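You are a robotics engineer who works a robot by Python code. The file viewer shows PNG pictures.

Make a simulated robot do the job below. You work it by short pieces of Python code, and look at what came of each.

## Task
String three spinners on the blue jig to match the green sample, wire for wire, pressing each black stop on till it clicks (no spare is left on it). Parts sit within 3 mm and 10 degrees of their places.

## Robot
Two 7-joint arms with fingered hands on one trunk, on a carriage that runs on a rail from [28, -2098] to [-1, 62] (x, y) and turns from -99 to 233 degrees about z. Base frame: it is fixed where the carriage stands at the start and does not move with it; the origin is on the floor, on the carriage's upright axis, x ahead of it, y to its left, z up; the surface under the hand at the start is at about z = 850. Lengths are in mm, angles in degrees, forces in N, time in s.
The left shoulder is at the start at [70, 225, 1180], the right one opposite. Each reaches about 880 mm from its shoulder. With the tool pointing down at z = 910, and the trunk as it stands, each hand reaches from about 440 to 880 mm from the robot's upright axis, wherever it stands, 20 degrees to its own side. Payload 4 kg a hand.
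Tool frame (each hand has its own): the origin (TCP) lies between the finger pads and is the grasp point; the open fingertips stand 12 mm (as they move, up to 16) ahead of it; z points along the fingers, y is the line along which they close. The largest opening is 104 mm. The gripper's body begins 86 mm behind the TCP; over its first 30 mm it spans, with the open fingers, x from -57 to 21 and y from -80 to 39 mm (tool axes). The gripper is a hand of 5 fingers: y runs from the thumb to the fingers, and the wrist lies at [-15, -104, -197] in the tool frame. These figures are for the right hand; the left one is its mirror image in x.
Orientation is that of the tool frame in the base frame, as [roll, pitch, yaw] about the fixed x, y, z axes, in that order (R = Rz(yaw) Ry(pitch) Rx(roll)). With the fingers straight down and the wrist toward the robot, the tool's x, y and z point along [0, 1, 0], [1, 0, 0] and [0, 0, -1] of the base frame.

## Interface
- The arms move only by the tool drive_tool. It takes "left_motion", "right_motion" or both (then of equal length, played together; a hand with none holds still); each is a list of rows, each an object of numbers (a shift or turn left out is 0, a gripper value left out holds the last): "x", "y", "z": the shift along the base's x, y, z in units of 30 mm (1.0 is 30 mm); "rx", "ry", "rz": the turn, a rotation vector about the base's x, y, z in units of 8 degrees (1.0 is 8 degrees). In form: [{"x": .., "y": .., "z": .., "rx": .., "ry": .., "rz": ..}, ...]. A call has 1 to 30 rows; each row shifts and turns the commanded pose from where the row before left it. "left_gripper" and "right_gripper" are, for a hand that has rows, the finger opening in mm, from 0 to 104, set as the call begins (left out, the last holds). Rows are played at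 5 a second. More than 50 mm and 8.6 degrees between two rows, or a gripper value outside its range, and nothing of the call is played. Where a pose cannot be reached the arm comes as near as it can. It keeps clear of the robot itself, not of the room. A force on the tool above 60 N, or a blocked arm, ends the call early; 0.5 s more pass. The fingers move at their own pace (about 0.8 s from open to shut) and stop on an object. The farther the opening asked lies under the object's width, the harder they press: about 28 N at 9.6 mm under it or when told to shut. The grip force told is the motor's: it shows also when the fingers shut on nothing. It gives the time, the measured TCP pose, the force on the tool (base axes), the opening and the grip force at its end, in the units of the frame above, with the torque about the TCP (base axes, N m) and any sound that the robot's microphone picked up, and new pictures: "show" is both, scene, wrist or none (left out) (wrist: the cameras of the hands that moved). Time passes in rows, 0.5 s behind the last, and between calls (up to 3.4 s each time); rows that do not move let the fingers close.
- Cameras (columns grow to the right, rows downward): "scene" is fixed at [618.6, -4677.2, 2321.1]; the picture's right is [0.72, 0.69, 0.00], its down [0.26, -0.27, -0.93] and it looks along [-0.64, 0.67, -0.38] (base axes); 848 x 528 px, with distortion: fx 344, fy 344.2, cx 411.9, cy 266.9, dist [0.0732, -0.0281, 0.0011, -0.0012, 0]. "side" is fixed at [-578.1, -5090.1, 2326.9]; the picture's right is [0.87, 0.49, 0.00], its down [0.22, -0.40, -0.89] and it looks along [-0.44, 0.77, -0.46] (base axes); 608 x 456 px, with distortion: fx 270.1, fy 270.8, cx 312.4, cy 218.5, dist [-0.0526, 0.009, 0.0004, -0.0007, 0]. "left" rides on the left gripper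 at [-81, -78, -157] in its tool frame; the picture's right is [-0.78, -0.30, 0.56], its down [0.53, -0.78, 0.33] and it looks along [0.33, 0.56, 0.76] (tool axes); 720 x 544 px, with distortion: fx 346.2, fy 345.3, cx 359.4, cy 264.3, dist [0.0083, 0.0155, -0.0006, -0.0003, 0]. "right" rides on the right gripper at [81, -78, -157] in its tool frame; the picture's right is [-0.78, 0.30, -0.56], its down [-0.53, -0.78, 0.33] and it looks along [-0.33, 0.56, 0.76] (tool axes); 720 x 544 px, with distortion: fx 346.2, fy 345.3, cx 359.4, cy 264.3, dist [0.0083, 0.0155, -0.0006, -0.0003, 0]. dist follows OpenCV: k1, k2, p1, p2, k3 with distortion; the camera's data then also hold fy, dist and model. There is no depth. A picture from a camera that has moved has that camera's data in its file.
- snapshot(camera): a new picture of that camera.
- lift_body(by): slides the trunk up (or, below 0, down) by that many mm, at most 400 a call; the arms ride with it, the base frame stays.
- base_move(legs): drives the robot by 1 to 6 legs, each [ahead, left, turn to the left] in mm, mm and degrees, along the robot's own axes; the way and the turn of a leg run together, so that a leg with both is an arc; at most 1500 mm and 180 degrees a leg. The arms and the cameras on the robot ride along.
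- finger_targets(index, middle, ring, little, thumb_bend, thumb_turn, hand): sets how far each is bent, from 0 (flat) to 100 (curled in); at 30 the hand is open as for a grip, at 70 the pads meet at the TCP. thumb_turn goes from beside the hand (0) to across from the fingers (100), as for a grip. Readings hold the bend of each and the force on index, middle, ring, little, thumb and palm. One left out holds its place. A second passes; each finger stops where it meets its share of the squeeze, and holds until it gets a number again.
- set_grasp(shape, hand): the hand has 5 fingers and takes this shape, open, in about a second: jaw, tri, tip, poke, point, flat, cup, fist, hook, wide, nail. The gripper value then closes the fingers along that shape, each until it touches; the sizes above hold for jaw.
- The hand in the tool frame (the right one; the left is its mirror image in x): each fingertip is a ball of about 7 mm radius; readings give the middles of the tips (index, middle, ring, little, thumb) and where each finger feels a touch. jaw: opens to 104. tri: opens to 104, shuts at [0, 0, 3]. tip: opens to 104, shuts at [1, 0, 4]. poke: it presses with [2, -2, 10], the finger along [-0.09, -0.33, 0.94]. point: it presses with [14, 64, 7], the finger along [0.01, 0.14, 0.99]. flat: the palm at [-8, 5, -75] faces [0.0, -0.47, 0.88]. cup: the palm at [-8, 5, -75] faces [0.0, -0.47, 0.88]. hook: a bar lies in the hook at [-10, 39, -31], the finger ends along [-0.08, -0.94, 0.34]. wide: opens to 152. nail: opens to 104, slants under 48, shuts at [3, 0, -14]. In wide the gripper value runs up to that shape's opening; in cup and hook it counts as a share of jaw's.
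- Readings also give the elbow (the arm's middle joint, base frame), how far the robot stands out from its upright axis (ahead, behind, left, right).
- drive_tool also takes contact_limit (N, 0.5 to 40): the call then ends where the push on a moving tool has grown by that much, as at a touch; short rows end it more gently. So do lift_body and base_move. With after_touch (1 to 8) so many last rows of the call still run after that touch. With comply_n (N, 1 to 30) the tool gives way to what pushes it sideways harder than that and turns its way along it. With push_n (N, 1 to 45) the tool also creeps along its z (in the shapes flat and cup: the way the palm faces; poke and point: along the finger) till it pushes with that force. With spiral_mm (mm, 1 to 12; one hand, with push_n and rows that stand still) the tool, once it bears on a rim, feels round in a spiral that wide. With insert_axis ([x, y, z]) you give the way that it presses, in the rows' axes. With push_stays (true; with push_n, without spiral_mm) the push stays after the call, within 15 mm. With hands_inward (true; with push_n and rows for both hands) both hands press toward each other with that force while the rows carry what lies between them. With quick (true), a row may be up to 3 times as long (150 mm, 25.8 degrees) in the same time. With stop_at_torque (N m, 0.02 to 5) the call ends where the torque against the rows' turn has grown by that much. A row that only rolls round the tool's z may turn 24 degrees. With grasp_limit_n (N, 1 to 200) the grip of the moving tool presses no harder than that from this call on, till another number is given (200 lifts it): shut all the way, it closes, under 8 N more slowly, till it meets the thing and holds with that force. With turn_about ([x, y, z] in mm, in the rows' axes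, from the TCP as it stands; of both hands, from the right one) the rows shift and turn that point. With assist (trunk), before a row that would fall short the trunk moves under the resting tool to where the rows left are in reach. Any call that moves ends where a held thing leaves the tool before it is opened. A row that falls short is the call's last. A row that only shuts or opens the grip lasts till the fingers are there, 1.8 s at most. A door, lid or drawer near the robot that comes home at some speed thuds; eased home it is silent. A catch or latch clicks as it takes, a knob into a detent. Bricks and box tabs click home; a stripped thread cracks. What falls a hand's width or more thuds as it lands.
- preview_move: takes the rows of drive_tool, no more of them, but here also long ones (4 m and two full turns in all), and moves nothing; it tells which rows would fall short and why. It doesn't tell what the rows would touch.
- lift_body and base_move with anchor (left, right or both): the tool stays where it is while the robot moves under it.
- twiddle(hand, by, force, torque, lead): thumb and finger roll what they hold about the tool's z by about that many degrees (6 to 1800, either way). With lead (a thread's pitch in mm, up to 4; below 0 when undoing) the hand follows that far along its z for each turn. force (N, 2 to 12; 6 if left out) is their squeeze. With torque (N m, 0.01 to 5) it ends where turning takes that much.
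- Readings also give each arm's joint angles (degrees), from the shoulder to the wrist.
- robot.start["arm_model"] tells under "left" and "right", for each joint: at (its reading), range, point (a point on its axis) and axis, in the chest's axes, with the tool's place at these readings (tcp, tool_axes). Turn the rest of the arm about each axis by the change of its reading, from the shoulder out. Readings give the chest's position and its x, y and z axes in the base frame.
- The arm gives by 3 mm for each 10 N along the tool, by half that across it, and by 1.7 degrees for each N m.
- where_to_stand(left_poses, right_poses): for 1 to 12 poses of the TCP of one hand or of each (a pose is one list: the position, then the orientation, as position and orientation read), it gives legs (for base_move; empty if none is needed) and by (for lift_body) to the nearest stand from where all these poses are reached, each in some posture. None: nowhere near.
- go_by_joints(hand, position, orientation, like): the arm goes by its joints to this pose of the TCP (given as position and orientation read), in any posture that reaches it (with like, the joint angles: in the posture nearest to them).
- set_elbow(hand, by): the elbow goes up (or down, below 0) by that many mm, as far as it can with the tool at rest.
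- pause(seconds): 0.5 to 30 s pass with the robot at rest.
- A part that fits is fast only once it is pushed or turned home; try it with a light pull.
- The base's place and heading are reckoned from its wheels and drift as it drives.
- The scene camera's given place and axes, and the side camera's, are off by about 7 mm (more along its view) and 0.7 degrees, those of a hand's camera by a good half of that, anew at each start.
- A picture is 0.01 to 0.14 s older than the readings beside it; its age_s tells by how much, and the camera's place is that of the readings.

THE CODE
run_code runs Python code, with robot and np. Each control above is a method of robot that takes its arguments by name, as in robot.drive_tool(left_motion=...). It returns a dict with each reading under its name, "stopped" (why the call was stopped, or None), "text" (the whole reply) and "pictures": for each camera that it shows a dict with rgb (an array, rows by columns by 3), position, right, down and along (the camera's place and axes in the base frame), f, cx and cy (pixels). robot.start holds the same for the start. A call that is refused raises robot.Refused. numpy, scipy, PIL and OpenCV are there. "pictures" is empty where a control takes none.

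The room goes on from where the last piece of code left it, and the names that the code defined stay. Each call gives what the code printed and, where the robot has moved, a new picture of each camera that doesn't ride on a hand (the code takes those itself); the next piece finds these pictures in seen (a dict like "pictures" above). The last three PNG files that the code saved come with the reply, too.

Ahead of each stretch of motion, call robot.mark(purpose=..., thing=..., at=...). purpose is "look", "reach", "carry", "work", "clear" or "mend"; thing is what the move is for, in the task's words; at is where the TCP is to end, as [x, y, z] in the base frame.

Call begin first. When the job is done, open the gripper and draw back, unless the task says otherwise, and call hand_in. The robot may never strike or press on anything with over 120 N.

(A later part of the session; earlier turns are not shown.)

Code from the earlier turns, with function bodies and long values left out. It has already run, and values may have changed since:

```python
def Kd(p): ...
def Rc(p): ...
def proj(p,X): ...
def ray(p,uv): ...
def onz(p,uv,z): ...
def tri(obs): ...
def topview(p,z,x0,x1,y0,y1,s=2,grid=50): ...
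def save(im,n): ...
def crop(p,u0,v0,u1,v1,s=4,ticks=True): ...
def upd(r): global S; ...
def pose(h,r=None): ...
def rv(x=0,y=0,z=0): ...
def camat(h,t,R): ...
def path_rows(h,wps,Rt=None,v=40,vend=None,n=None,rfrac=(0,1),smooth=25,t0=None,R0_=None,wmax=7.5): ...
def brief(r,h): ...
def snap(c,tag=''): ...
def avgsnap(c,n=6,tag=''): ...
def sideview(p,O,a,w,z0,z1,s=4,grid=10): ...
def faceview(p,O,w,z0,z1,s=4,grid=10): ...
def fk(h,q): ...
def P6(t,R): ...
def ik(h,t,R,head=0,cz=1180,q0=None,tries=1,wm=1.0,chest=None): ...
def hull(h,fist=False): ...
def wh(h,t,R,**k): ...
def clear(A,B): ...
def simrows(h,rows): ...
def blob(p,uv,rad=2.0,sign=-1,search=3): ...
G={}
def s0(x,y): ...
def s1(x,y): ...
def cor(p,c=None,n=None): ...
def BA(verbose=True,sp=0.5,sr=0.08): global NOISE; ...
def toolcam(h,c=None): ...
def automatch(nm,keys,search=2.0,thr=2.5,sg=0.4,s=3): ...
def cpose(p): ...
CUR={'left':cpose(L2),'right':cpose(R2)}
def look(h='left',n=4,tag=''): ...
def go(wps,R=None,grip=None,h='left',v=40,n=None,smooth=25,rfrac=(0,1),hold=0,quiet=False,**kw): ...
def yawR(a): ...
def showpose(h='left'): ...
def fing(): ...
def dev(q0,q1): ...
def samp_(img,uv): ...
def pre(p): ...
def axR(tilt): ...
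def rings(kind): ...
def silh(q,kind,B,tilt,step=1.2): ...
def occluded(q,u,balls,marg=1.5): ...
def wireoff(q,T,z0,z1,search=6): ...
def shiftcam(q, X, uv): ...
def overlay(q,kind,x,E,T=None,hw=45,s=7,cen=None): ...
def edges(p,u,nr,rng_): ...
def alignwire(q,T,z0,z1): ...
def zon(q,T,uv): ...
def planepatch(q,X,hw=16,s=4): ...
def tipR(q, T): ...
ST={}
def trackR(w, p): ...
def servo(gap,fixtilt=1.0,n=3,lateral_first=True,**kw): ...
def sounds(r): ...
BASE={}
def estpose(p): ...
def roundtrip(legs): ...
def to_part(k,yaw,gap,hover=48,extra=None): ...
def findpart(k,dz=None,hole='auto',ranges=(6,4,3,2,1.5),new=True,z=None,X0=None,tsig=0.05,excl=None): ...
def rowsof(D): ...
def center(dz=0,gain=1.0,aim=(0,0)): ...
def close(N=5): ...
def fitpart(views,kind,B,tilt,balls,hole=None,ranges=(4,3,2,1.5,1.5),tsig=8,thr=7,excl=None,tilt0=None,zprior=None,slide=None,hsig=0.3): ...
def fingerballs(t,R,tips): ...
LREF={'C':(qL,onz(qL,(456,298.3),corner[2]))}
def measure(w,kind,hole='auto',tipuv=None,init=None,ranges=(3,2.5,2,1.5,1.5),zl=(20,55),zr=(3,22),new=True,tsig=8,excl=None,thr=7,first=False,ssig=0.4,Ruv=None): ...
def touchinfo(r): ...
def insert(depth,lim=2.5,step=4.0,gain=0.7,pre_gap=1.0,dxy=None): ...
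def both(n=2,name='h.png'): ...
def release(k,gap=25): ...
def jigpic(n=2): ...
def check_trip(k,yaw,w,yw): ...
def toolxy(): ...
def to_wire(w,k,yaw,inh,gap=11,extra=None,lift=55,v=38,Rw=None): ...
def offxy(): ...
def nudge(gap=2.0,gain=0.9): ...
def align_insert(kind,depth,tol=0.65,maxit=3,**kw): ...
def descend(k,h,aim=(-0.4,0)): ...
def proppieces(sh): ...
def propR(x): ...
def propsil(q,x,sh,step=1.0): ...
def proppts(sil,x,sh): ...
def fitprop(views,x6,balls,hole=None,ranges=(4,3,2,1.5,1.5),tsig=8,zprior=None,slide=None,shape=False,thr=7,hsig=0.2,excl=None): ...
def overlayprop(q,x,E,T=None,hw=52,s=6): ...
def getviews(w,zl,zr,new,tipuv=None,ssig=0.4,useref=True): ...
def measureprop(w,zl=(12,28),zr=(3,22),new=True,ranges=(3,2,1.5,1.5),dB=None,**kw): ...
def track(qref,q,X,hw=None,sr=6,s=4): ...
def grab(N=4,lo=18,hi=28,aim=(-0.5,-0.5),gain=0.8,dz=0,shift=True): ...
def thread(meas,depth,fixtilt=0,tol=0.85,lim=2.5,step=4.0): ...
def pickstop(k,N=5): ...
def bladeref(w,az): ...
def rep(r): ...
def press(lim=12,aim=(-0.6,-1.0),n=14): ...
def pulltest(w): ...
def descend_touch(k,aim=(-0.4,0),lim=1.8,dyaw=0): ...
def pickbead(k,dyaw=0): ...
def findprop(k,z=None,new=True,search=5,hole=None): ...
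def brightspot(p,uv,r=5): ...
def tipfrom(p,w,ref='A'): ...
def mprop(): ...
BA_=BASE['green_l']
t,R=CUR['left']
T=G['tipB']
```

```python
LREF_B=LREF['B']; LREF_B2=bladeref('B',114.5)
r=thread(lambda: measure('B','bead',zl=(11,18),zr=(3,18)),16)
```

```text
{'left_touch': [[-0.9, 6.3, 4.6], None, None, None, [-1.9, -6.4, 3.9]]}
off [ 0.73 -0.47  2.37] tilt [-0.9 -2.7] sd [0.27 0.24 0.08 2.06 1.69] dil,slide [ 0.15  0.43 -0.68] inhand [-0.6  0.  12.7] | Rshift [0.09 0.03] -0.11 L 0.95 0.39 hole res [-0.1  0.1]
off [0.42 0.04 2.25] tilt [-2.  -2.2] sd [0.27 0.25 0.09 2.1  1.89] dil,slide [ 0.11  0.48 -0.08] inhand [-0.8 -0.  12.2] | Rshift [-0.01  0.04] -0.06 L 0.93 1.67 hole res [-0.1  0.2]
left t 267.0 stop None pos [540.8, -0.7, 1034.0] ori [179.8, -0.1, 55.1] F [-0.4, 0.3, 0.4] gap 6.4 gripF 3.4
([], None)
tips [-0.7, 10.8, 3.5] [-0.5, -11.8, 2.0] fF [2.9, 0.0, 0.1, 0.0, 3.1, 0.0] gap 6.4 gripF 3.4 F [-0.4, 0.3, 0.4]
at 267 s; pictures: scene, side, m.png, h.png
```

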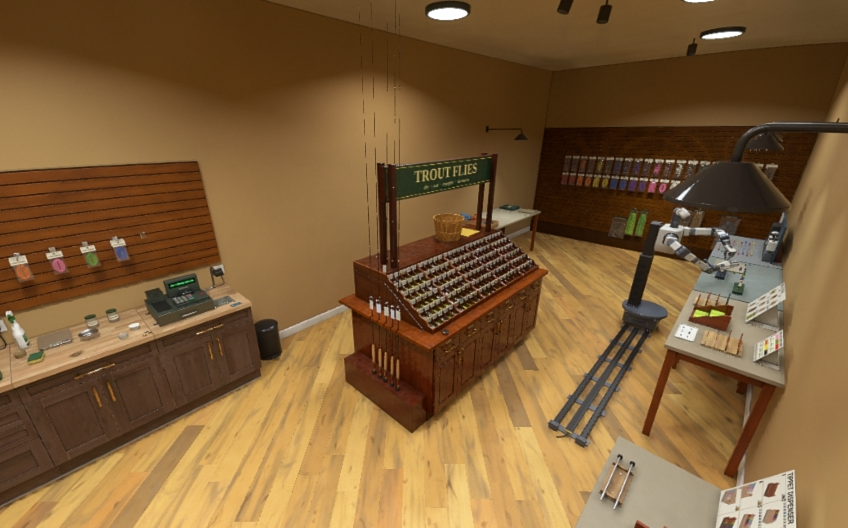

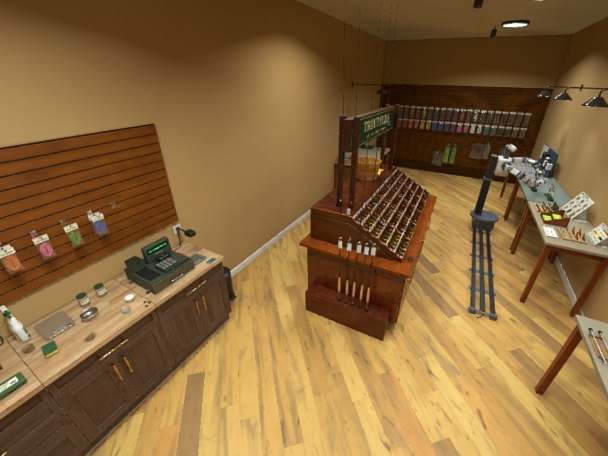

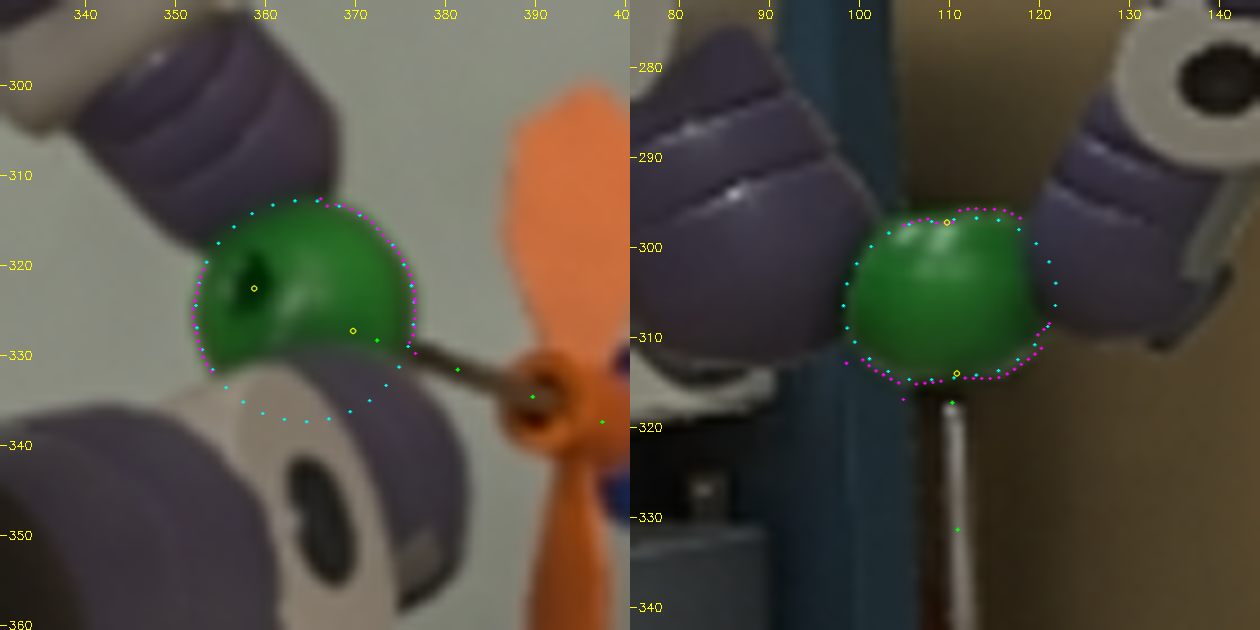

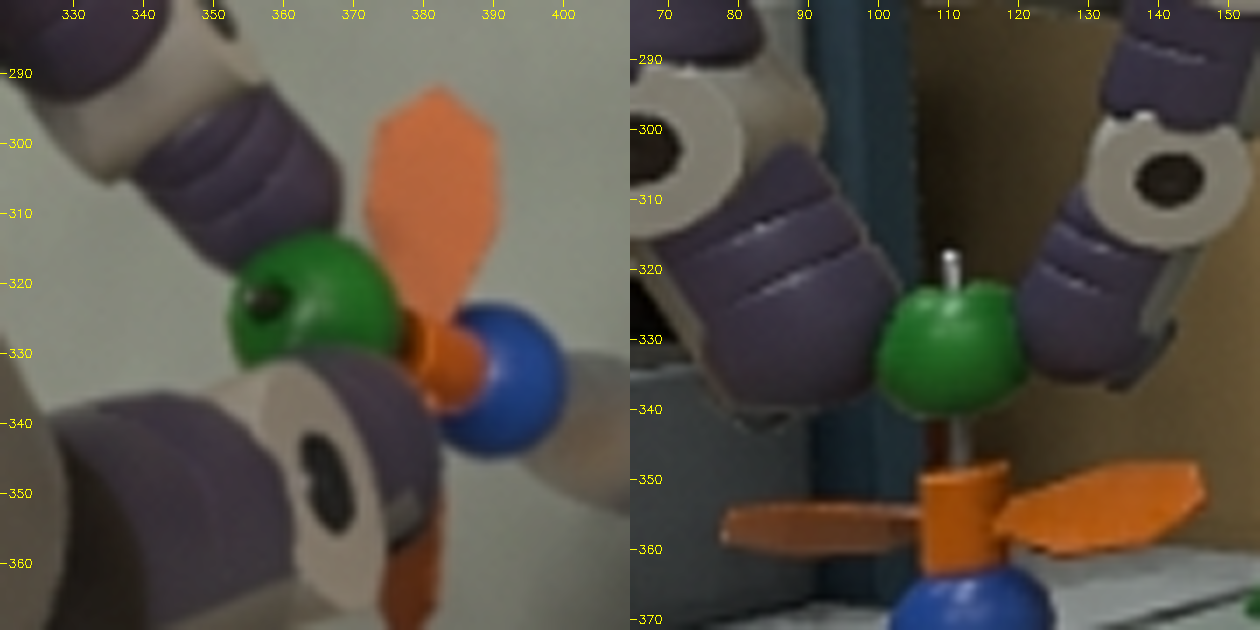

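```python
release('green_l',25)
p=look('left',1); CUR['left']=estpose(p)
if check_trip('stop_b',-4,'B',-35):
    to_part('stop_b',-4,23,hover=36)
    x=findpart('stop_b',hole=None)
jigpic()
```

```text
released ([], None) []
trip stop_b -4 every row is in reach
left t 272.2 stop None pos [543.7, 489.4, 899.0] ori [-180.0, -0.1, 85.5] F [-0.4, 0.3, 0.2] gap 25.0 gripF 0.1
[75.6, 82.6, -88.5, 94.9, 79.5, -41.0, 12.1]
stop_b at [545.01 490.03 862.3 ] tilt [-0. -0.] d(prev) [1. 1.] tool [ 1.5   1.51 35.97] tcp [543.4 488.6 898.3] rot [ 0.   0.1 -4.5] dil 0.05 hole res None
at 272 s; pictures: scene, side, m.png, r.png
```

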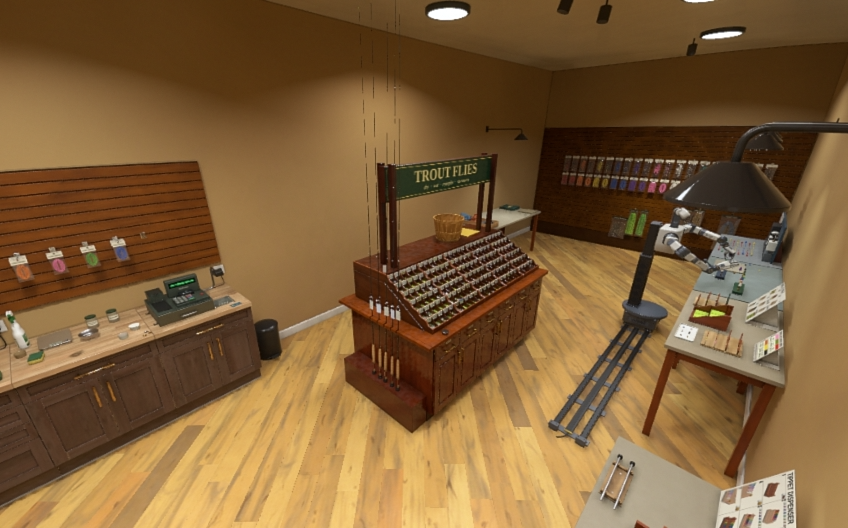

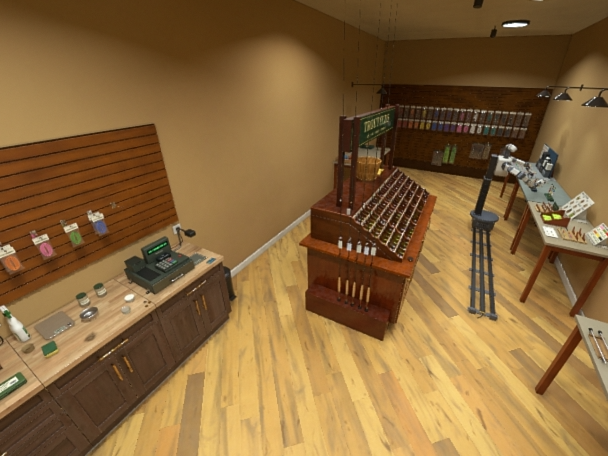

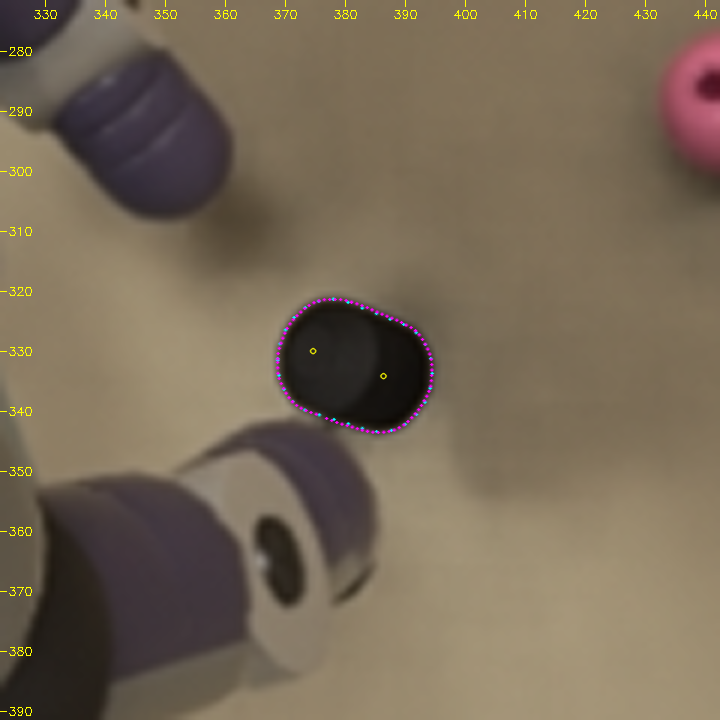

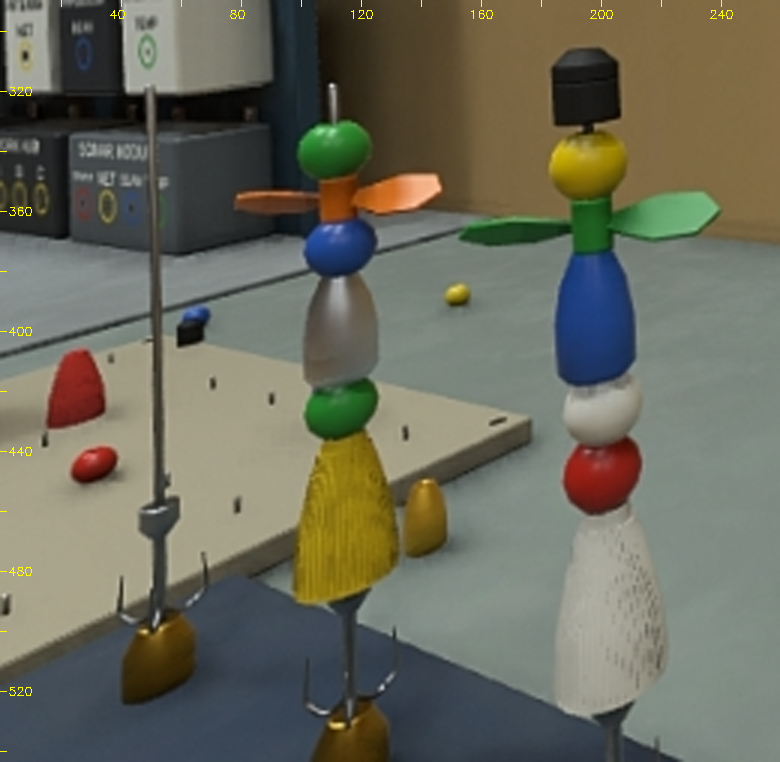

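```python
ok=pickstop('stop_b')
```

```text
([], "stopped in row 9 (left hand): the force on the tool changed by as much as was asked; the commanded pose now lies on the row's line, as far along as the tool got") [546.1, 490.4, 873.3] None
tips [-1.2, 15.3, 2.6] [-0.2, -15.0, 1.7] fF [0.1, 0.1, 0.1, 0.0, 0.0, 0.0] gap 23.1 gripF 3.2 F [-0.5, -0.9, 0.2]
stop_b at [545.7  489.64 862.3 ] tilt [ 0. -0.] d(prev) [ 0.7 -0.4] tool [-0.56 -0.53 12.2 ] tcp [546.3 490.1 874.5] rot [ 0.1  0.1 -4.4] dil 0.1 hole res None
tips [-0.7, 12.3, 3.8] [0.1, -11.2, 3.4] fF [4.8, 0.0, 0.1, 0.0, 4.4, 0.0] gap 10.0 gripF 5.4 F [0.1, -0.8, 1.0]
touch [[-1.2, 7.5, 4.3], None, None, None, [0.3, -6.5, 3.4]] t 276.4
span 23.5 mid 0.6 ok True
at 276 s; pictures: scene, side, m.png, g.png
```

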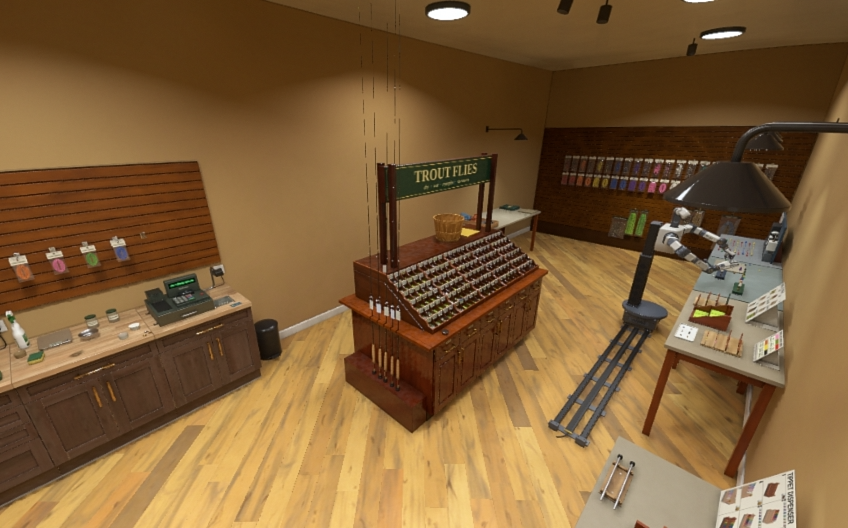

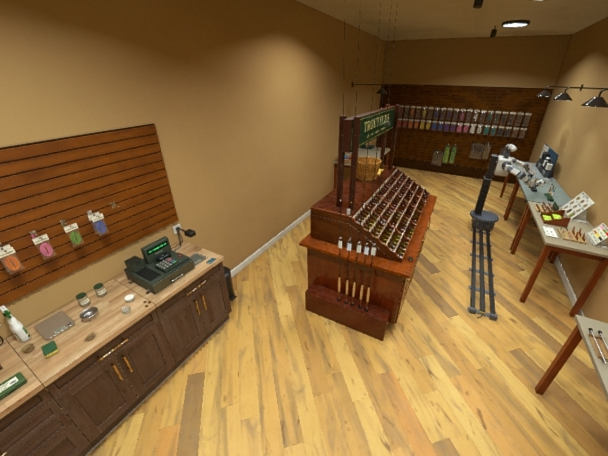

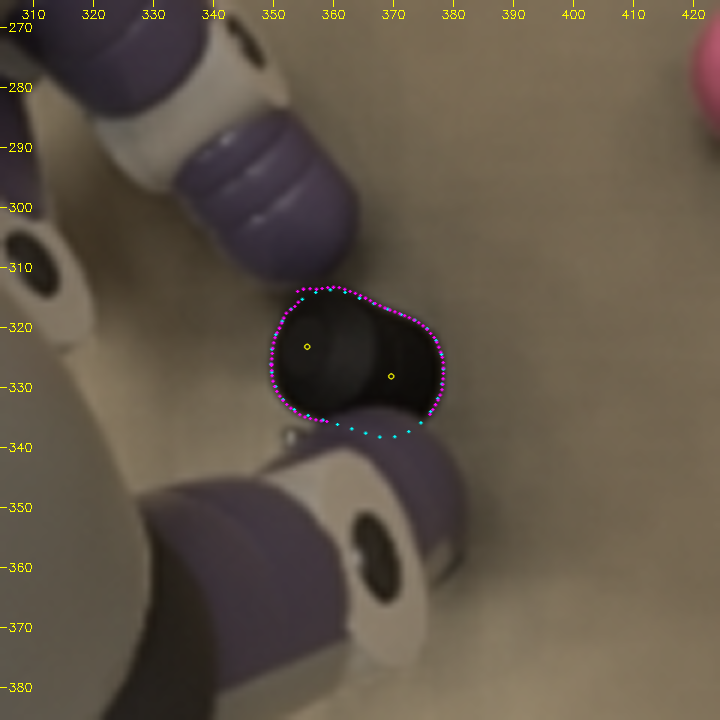

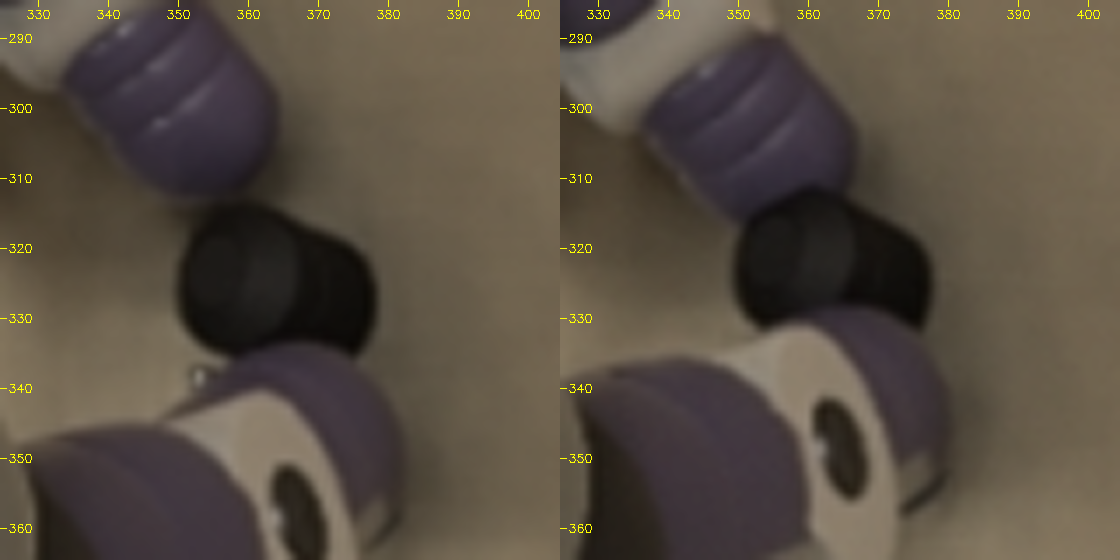

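```python
ok=to_wire('B','stop_b',-35,[-0.4,0.5,12.6],v=38)
LREF['B']=LREF_B2
x=measure('B','stop',hole=None,ranges=(5,4,3,2,1.5),zl=(1,5),zr=(2,7),ssig=.3)
save(np.hstack([crop(ST['pL'],335,290,415,370,8),crop(ST['pR'],70,265,150,345,8)]),'h.png')
```

```text
left t 280.6 stop None pos [539.2, 2.4, 1062.3] ori [-179.8, -0.1, 55.0] F [-0.6, 0.1, -0.4] gap 10.5 gripF 4.5
{'left_touch': [[-1.2, 6.7, 3.1], None, None, None, [-0.9, -5.0, 2.2]]}
[95.9, 30.1, -83.7, 106.4, 72.2, -70.4, 45.0]
tips [-1.0, 10.7, 4.1] [-0.7, -11.2, 2.4] fF [4.2, 0.0, 0.1, 0.0, 4.2, 0.1] gap 10.5 gripF 4.5 F [-0.6, 0.1, -0.4]
off [-2.    1.43 13.18] tilt [ 2.9 -2.4] sd [0.14 0.14 0.1  1.36 1.04] dil,slide [-0.    0.13 -0.01] inhand [-1.3  0.6 12. ] | Rshift [-0.06  0.14] -0.04 L 0.95 0.05 hole res None
at 281 s; pictures: scene, side, m.png, h.png
```

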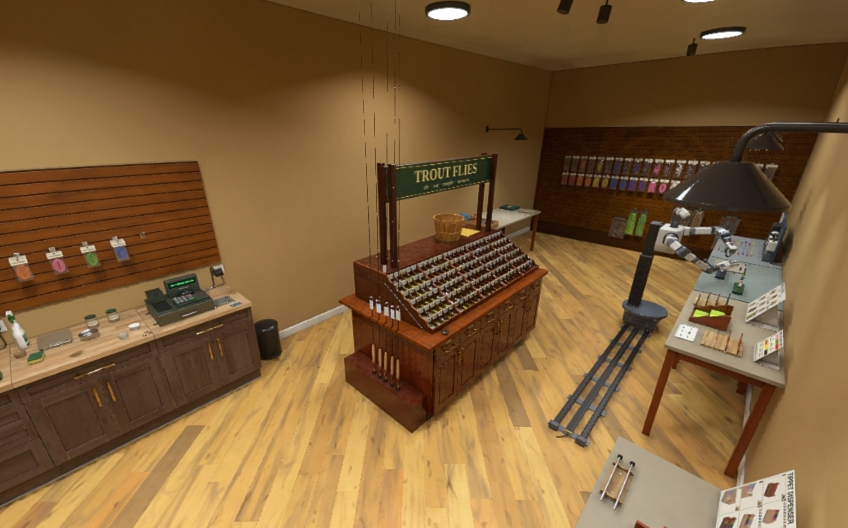

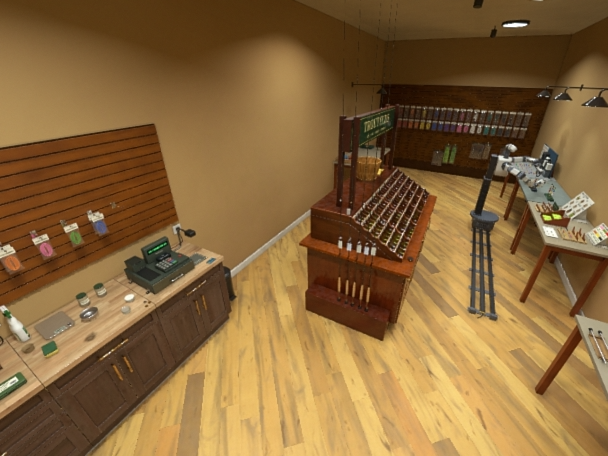

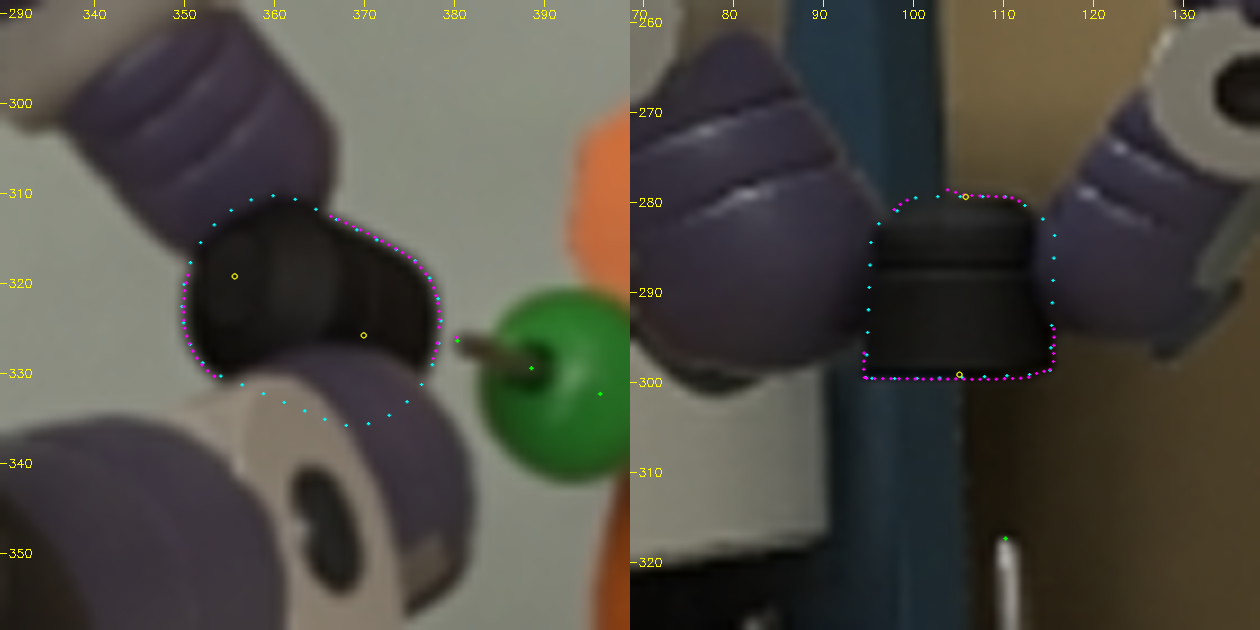

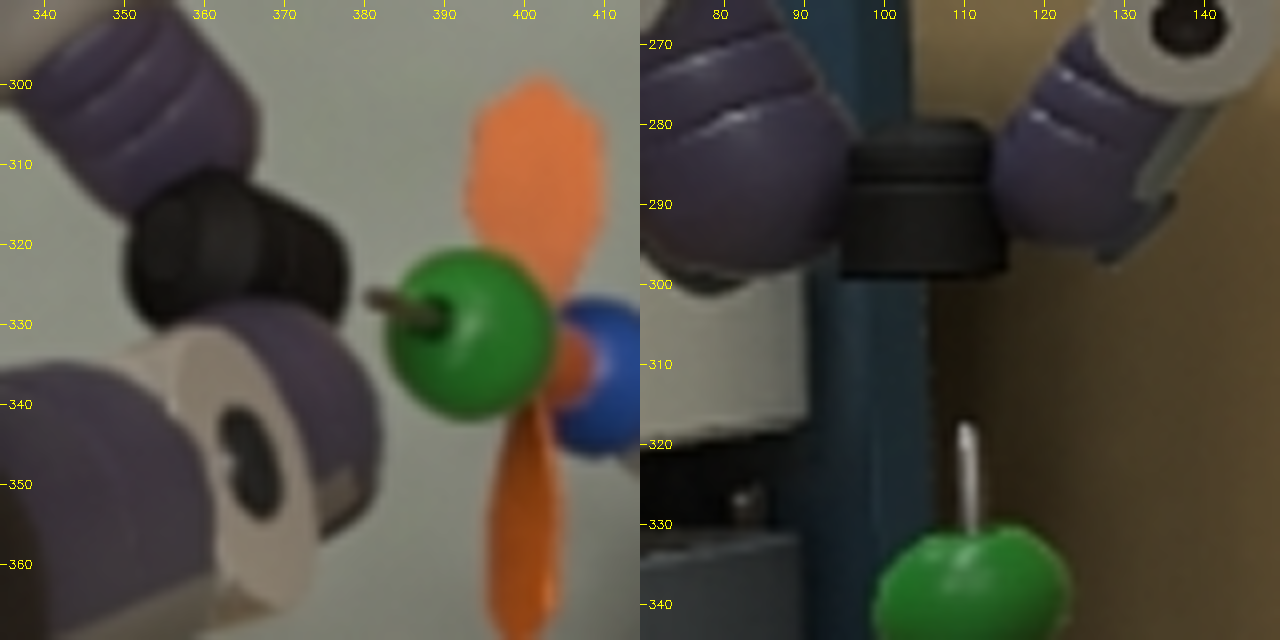

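```python
LREF['B']=bladeref('B',114.5)
o=offxy().copy(); x=ST['x']; T=G['tipB']; tl,Rl=ST['tl'],ST['Rl']
Rc_=axR(x[3:5]*0.4).inv(); tgt=T+np.r_[0.15*o[:2],2.8]; CUR['left']=(tl,Rl)
go([tgt-Rc_.apply(x[:3]-tl)],Rc_*Rl,n=3,quiet=True)
mstop=lambda w: measure(w,'stop',hole=None,zl=None,zr=(2,7),ssig=.3)
x=mstop('B')
g=lambda im:(255*(im/255.)**0.55).astype(np.uint8)
save(g(np.hstack([crop(ST['pL'],340,300,400,360,10),crop(ST['pR'],80,280,140,340,10)])),'h.png')
```

```text
{'left_touch': [[-0.7, 7.5, 2.6], None, None, None, [-0.8, -4.7, 2.5]]}
off [ 0.39 -0.73  2.29] tilt [ 0.5 -0.6] sd [0.16 0.13 0.09 1.32 1.01] dil,slide [-0.03  0.13  0.17] inhand [-1.6  0.4 11.3] | Rshift [0.04 0.02] -0.03 L 0.97 0 hole res None
at 282 s; pictures: scene, side, m.png, h.png
```

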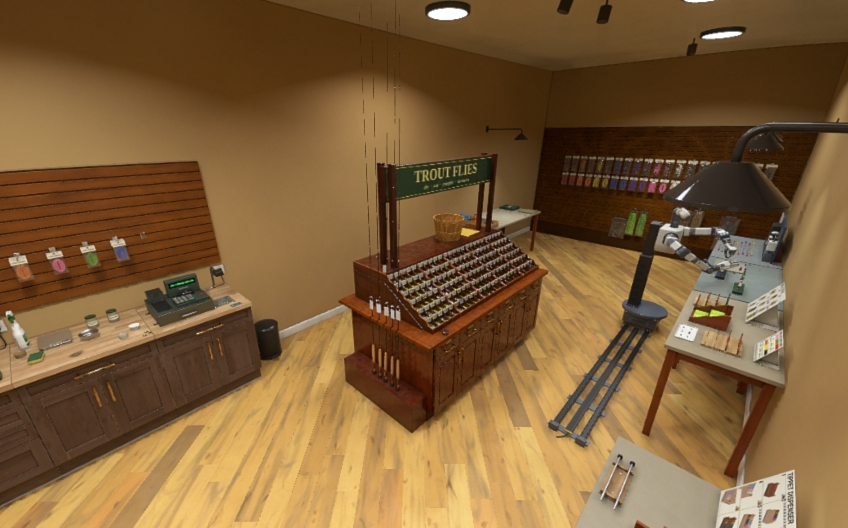

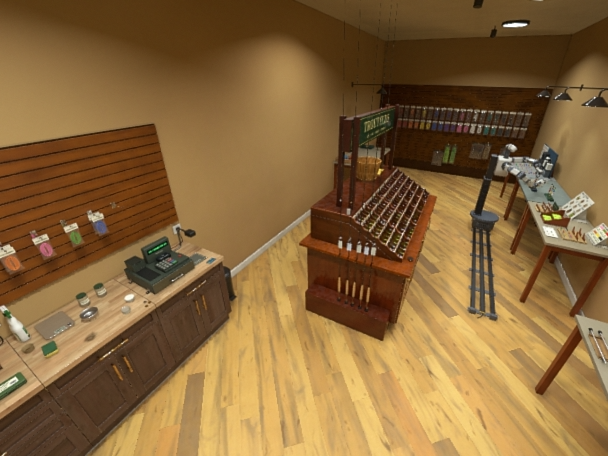

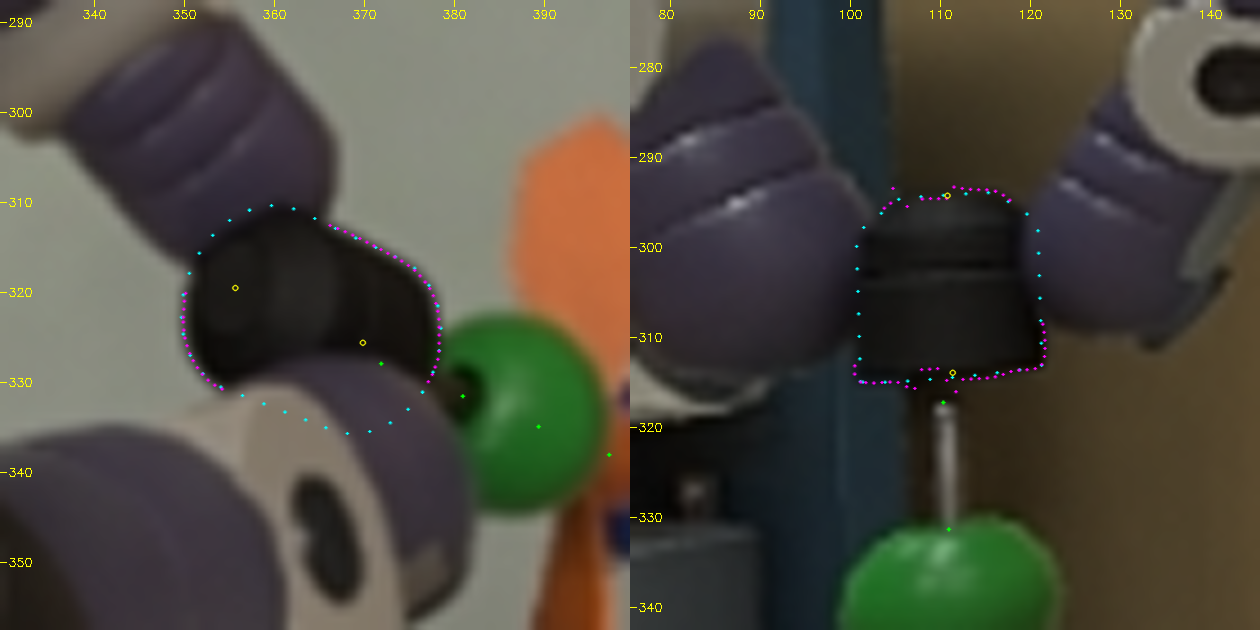

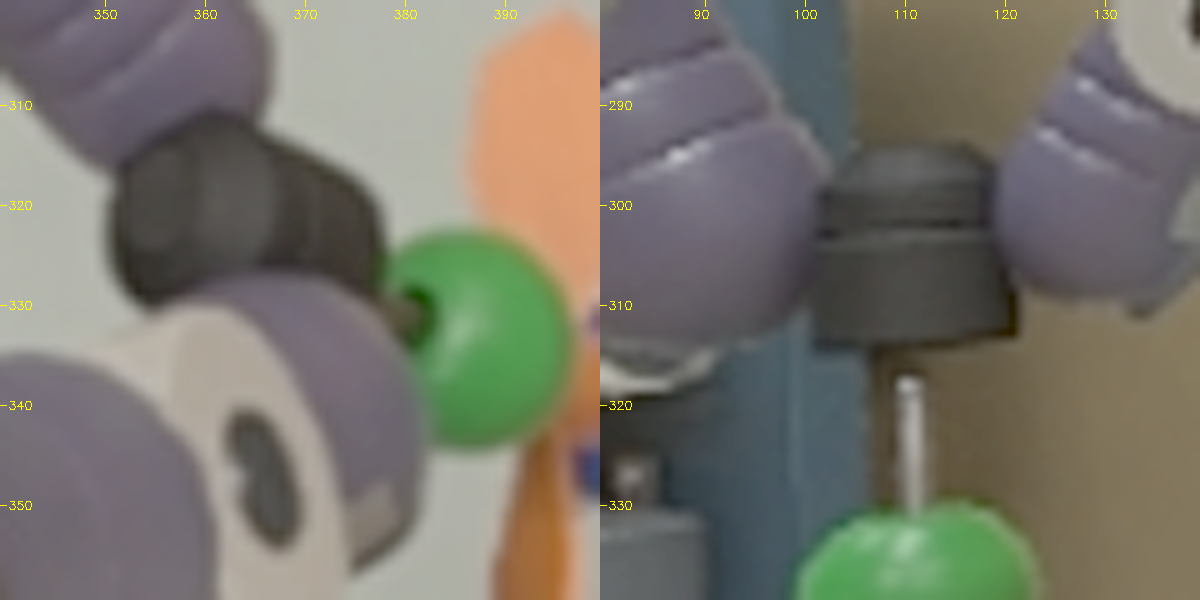

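```python
r=insert(6.5,dxy=(-0.28,0.55),lim=2.5,step=1.3)
save(g(np.hstack([crop(look('left',2),340,300,400,360,10),crop(look('right',2),80,280,140,340,10)])),'g.png')
```

```text
left t 283.1 stop None pos [541.1, 0.2, 1042.1] ori [178.7, 0.3, 55.0] F [-1.1, 0.5, 0.2] gap 10.5 gripF 5.2
([], None)
tips [-1.0, 10.7, 4.1] [-0.7, -11.2, 2.4] fF [3.6, 0.1, 0.1, 0.0, 5.1, 0.0] gap 10.5 gripF 5.2 F [-1.1, 0.5, 0.2]
at 283 s; pictures: scene, side, h.png, g.png
```

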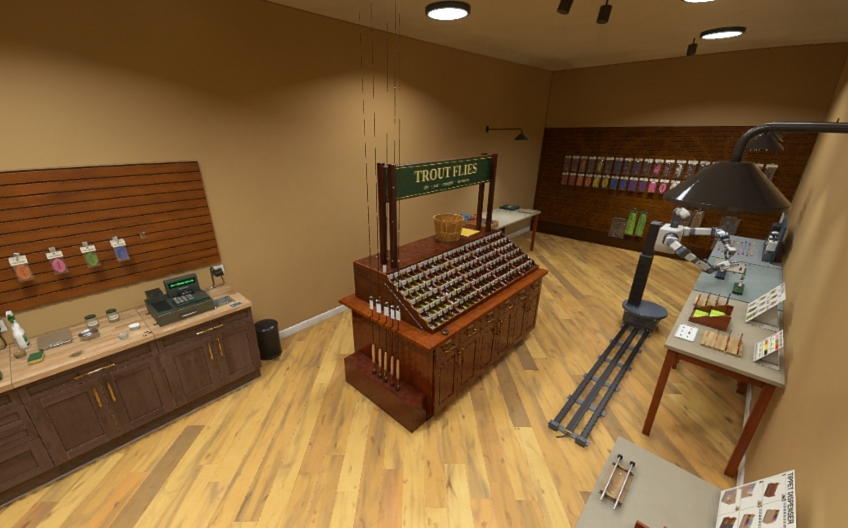

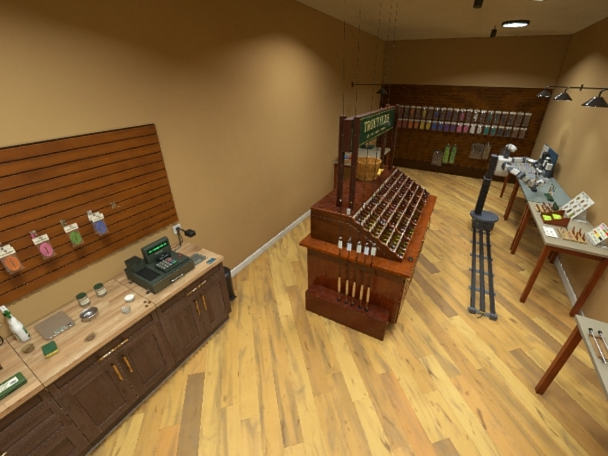

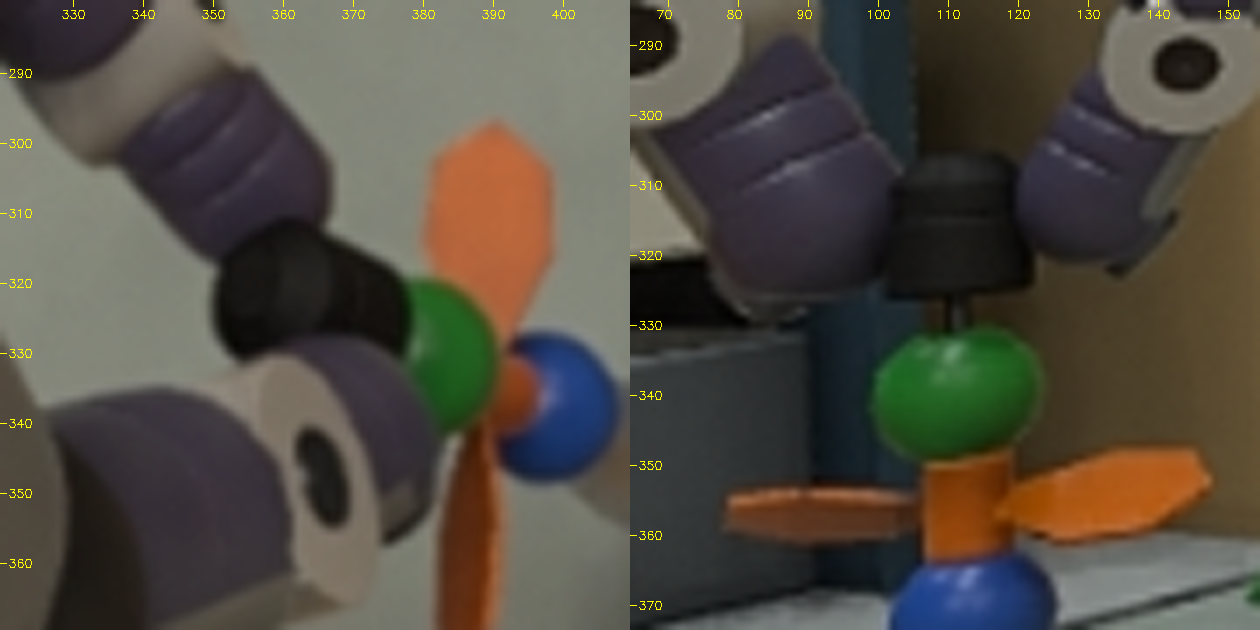

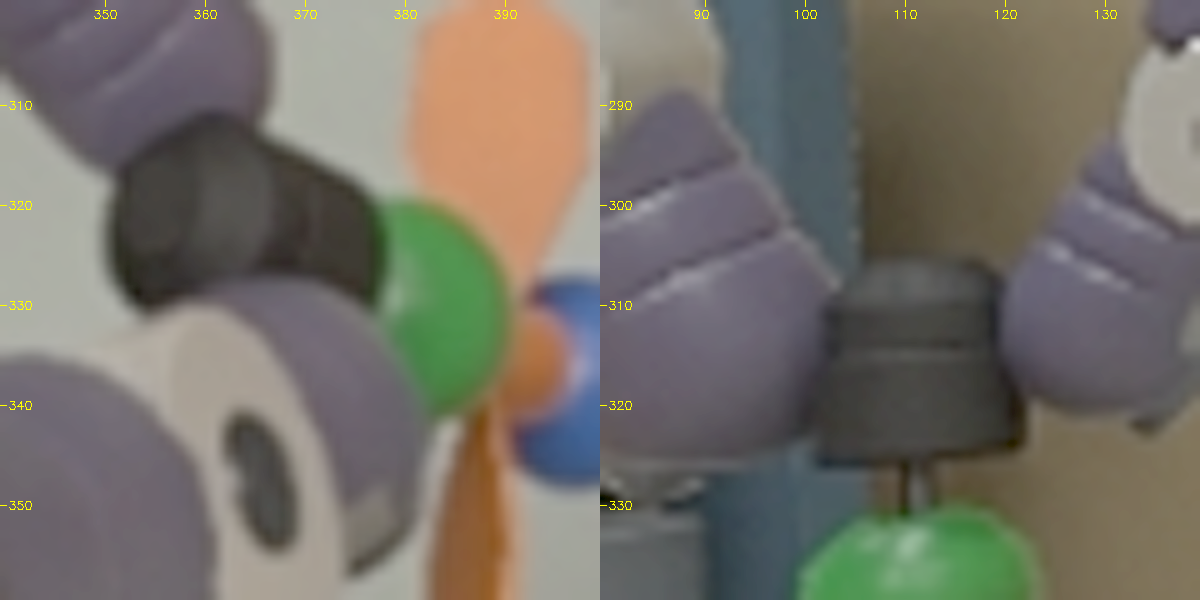

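```python
robot.mark(purpose='work',thing='black stop',at=[540.,-1.,1054.])
r=upd(robot.drive_tool(left_motion=rowsof([[0,0,0],[0,0,0],[0,0,5],[0,0,9],[0,0,7]]),left_gripper=20,grasp_limit_n=13)); rep(r)
x=measure('B','stop',hole=None,zl=None,zr=None,ssig=.3,init=(np.array([-1,.3,32.3]),np.array([0,0,-1.])),ranges=(5,4,3,2,1.5))
```

```text
heard None | stop None | mean F None F [0.8, 0.5, 0.7] z 1062.1 t 285.2 []
tips [0.6, 16.7, 4.5] [-0.5, -18.0, 2.9] fF [0.0, 0.0, 0.1, 0.1, 0.0, 0.0] gap 20.8 gripF 0.0 F [0.8, 0.5, 0.7]
off [-0.42 -0.17 -7.93] tilt [ 1.8 -3.4] sd [0.15 0.1  0.1  1.32 0.84] dil,slide [-0.14  1.58 -1.52] inhand [ 0.9 -0.5 33.7] | Rshift [0.05 0.08] 0 L 0.97 0 hole res None
at 285 s; pictures: scene, side, m.png
```

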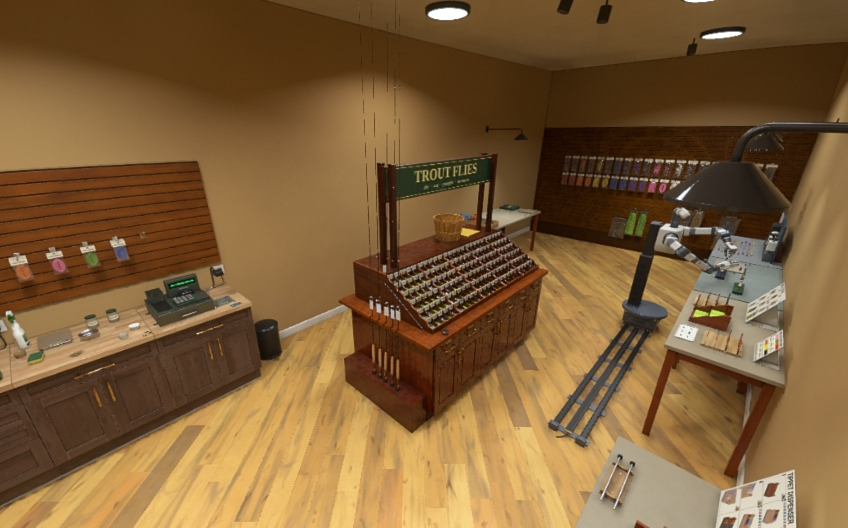

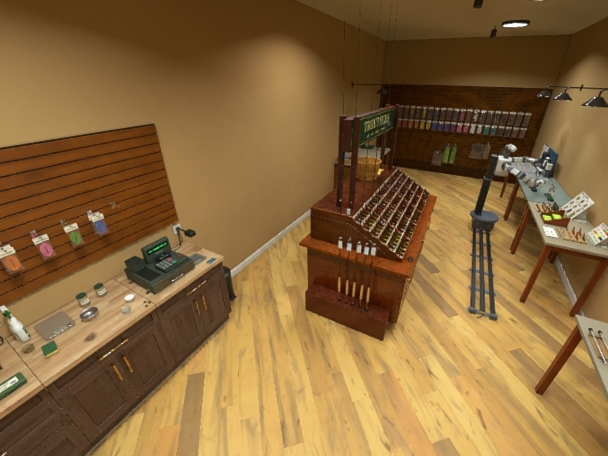

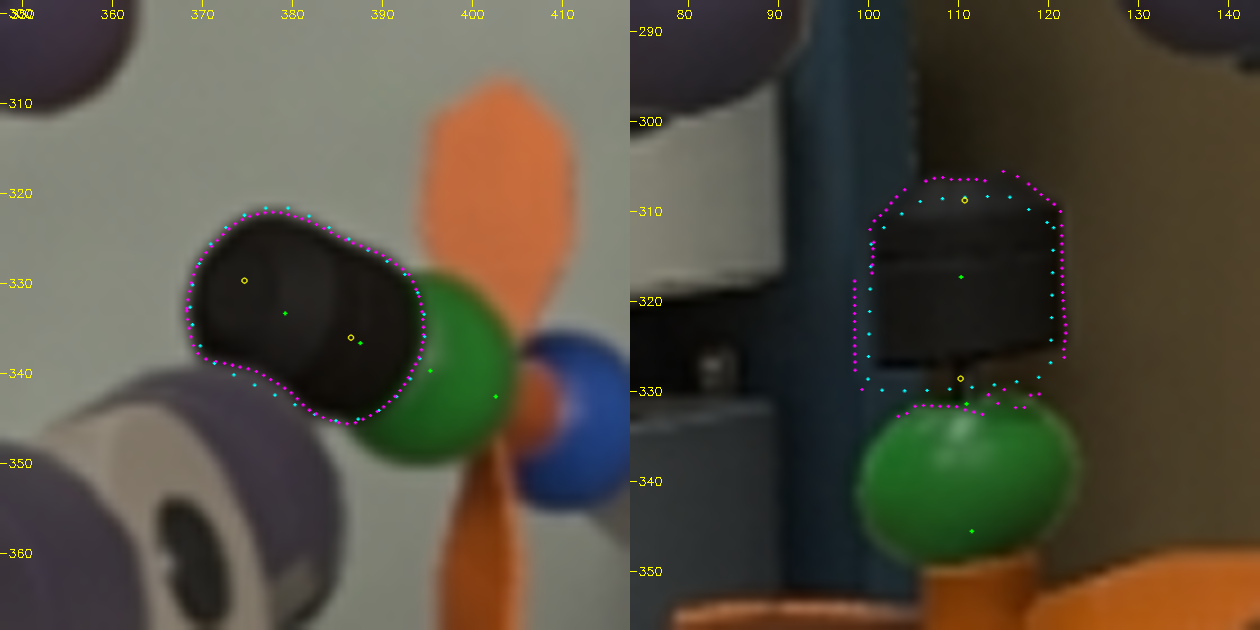

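```python
T=G['tipB']; sv=T-ST['qL']['position']; sv[2]=0; sv/=np.linalg.norm(sv); tl0=ST['tl']-ST['x'][-1]*sv
B0=ST['Rl'].inv().apply(T+[0,0,-6.2]-tl0); print(B0)
x=measure('B','stop',hole=None,zl=None,zr=None,ssig=.2,init=(B0,ST['Rl'].inv().apply([0,0,1.])),ranges=(1.5,1.2),new=False)
```

```text
[ 0.24930135 -1.3134475  31.99055054]
off [ 0.31 -0.27 -6.35] tilt [0.9 0.3] sd [0.13 0.1  0.08 0.95 0.78] dil,slide [-0.05  0.28  0.11] inhand [ 0.1 -1.  32.1] | Rshift [0.05 0.08] 0 L 0.97 0 hole res None
at 285 s; pictures: m.png
```

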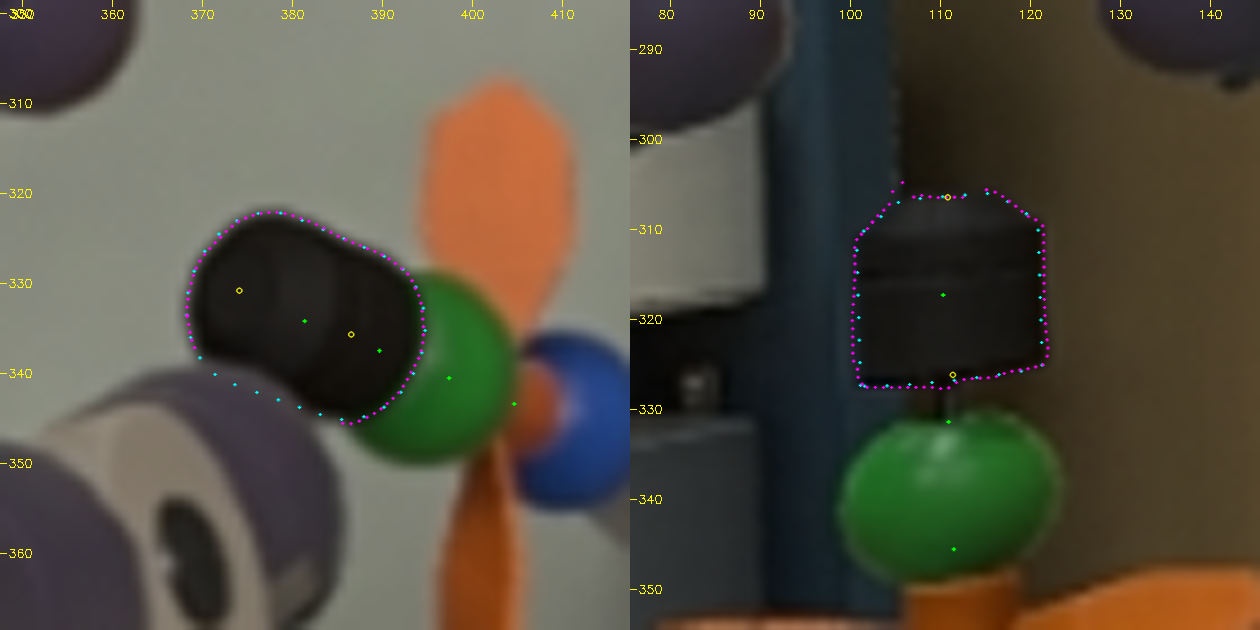

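```python
r=press(12)
```

```text
heard snap | stop stopped in row 19 (left hand): the force on the tool changed by as much as was asked; the commanded pose now lies on the row's line, as far along as the tool got | mean F None F [0.0, -0.6, 2.9] z 1051.8 t 290.2 ['stopped in row 19 (left hand)']
tips [-1.5, 1.9, 2.7] [2.7, -8.6, 4.1] fF [0.0, 0.0, 0.0, 0.1, 0.0, 0.1] gap 0.0 gripF 10.8 F [0.0, -0.6, 2.9]
None
at 290 s; pictures: scene, side, h.png
```

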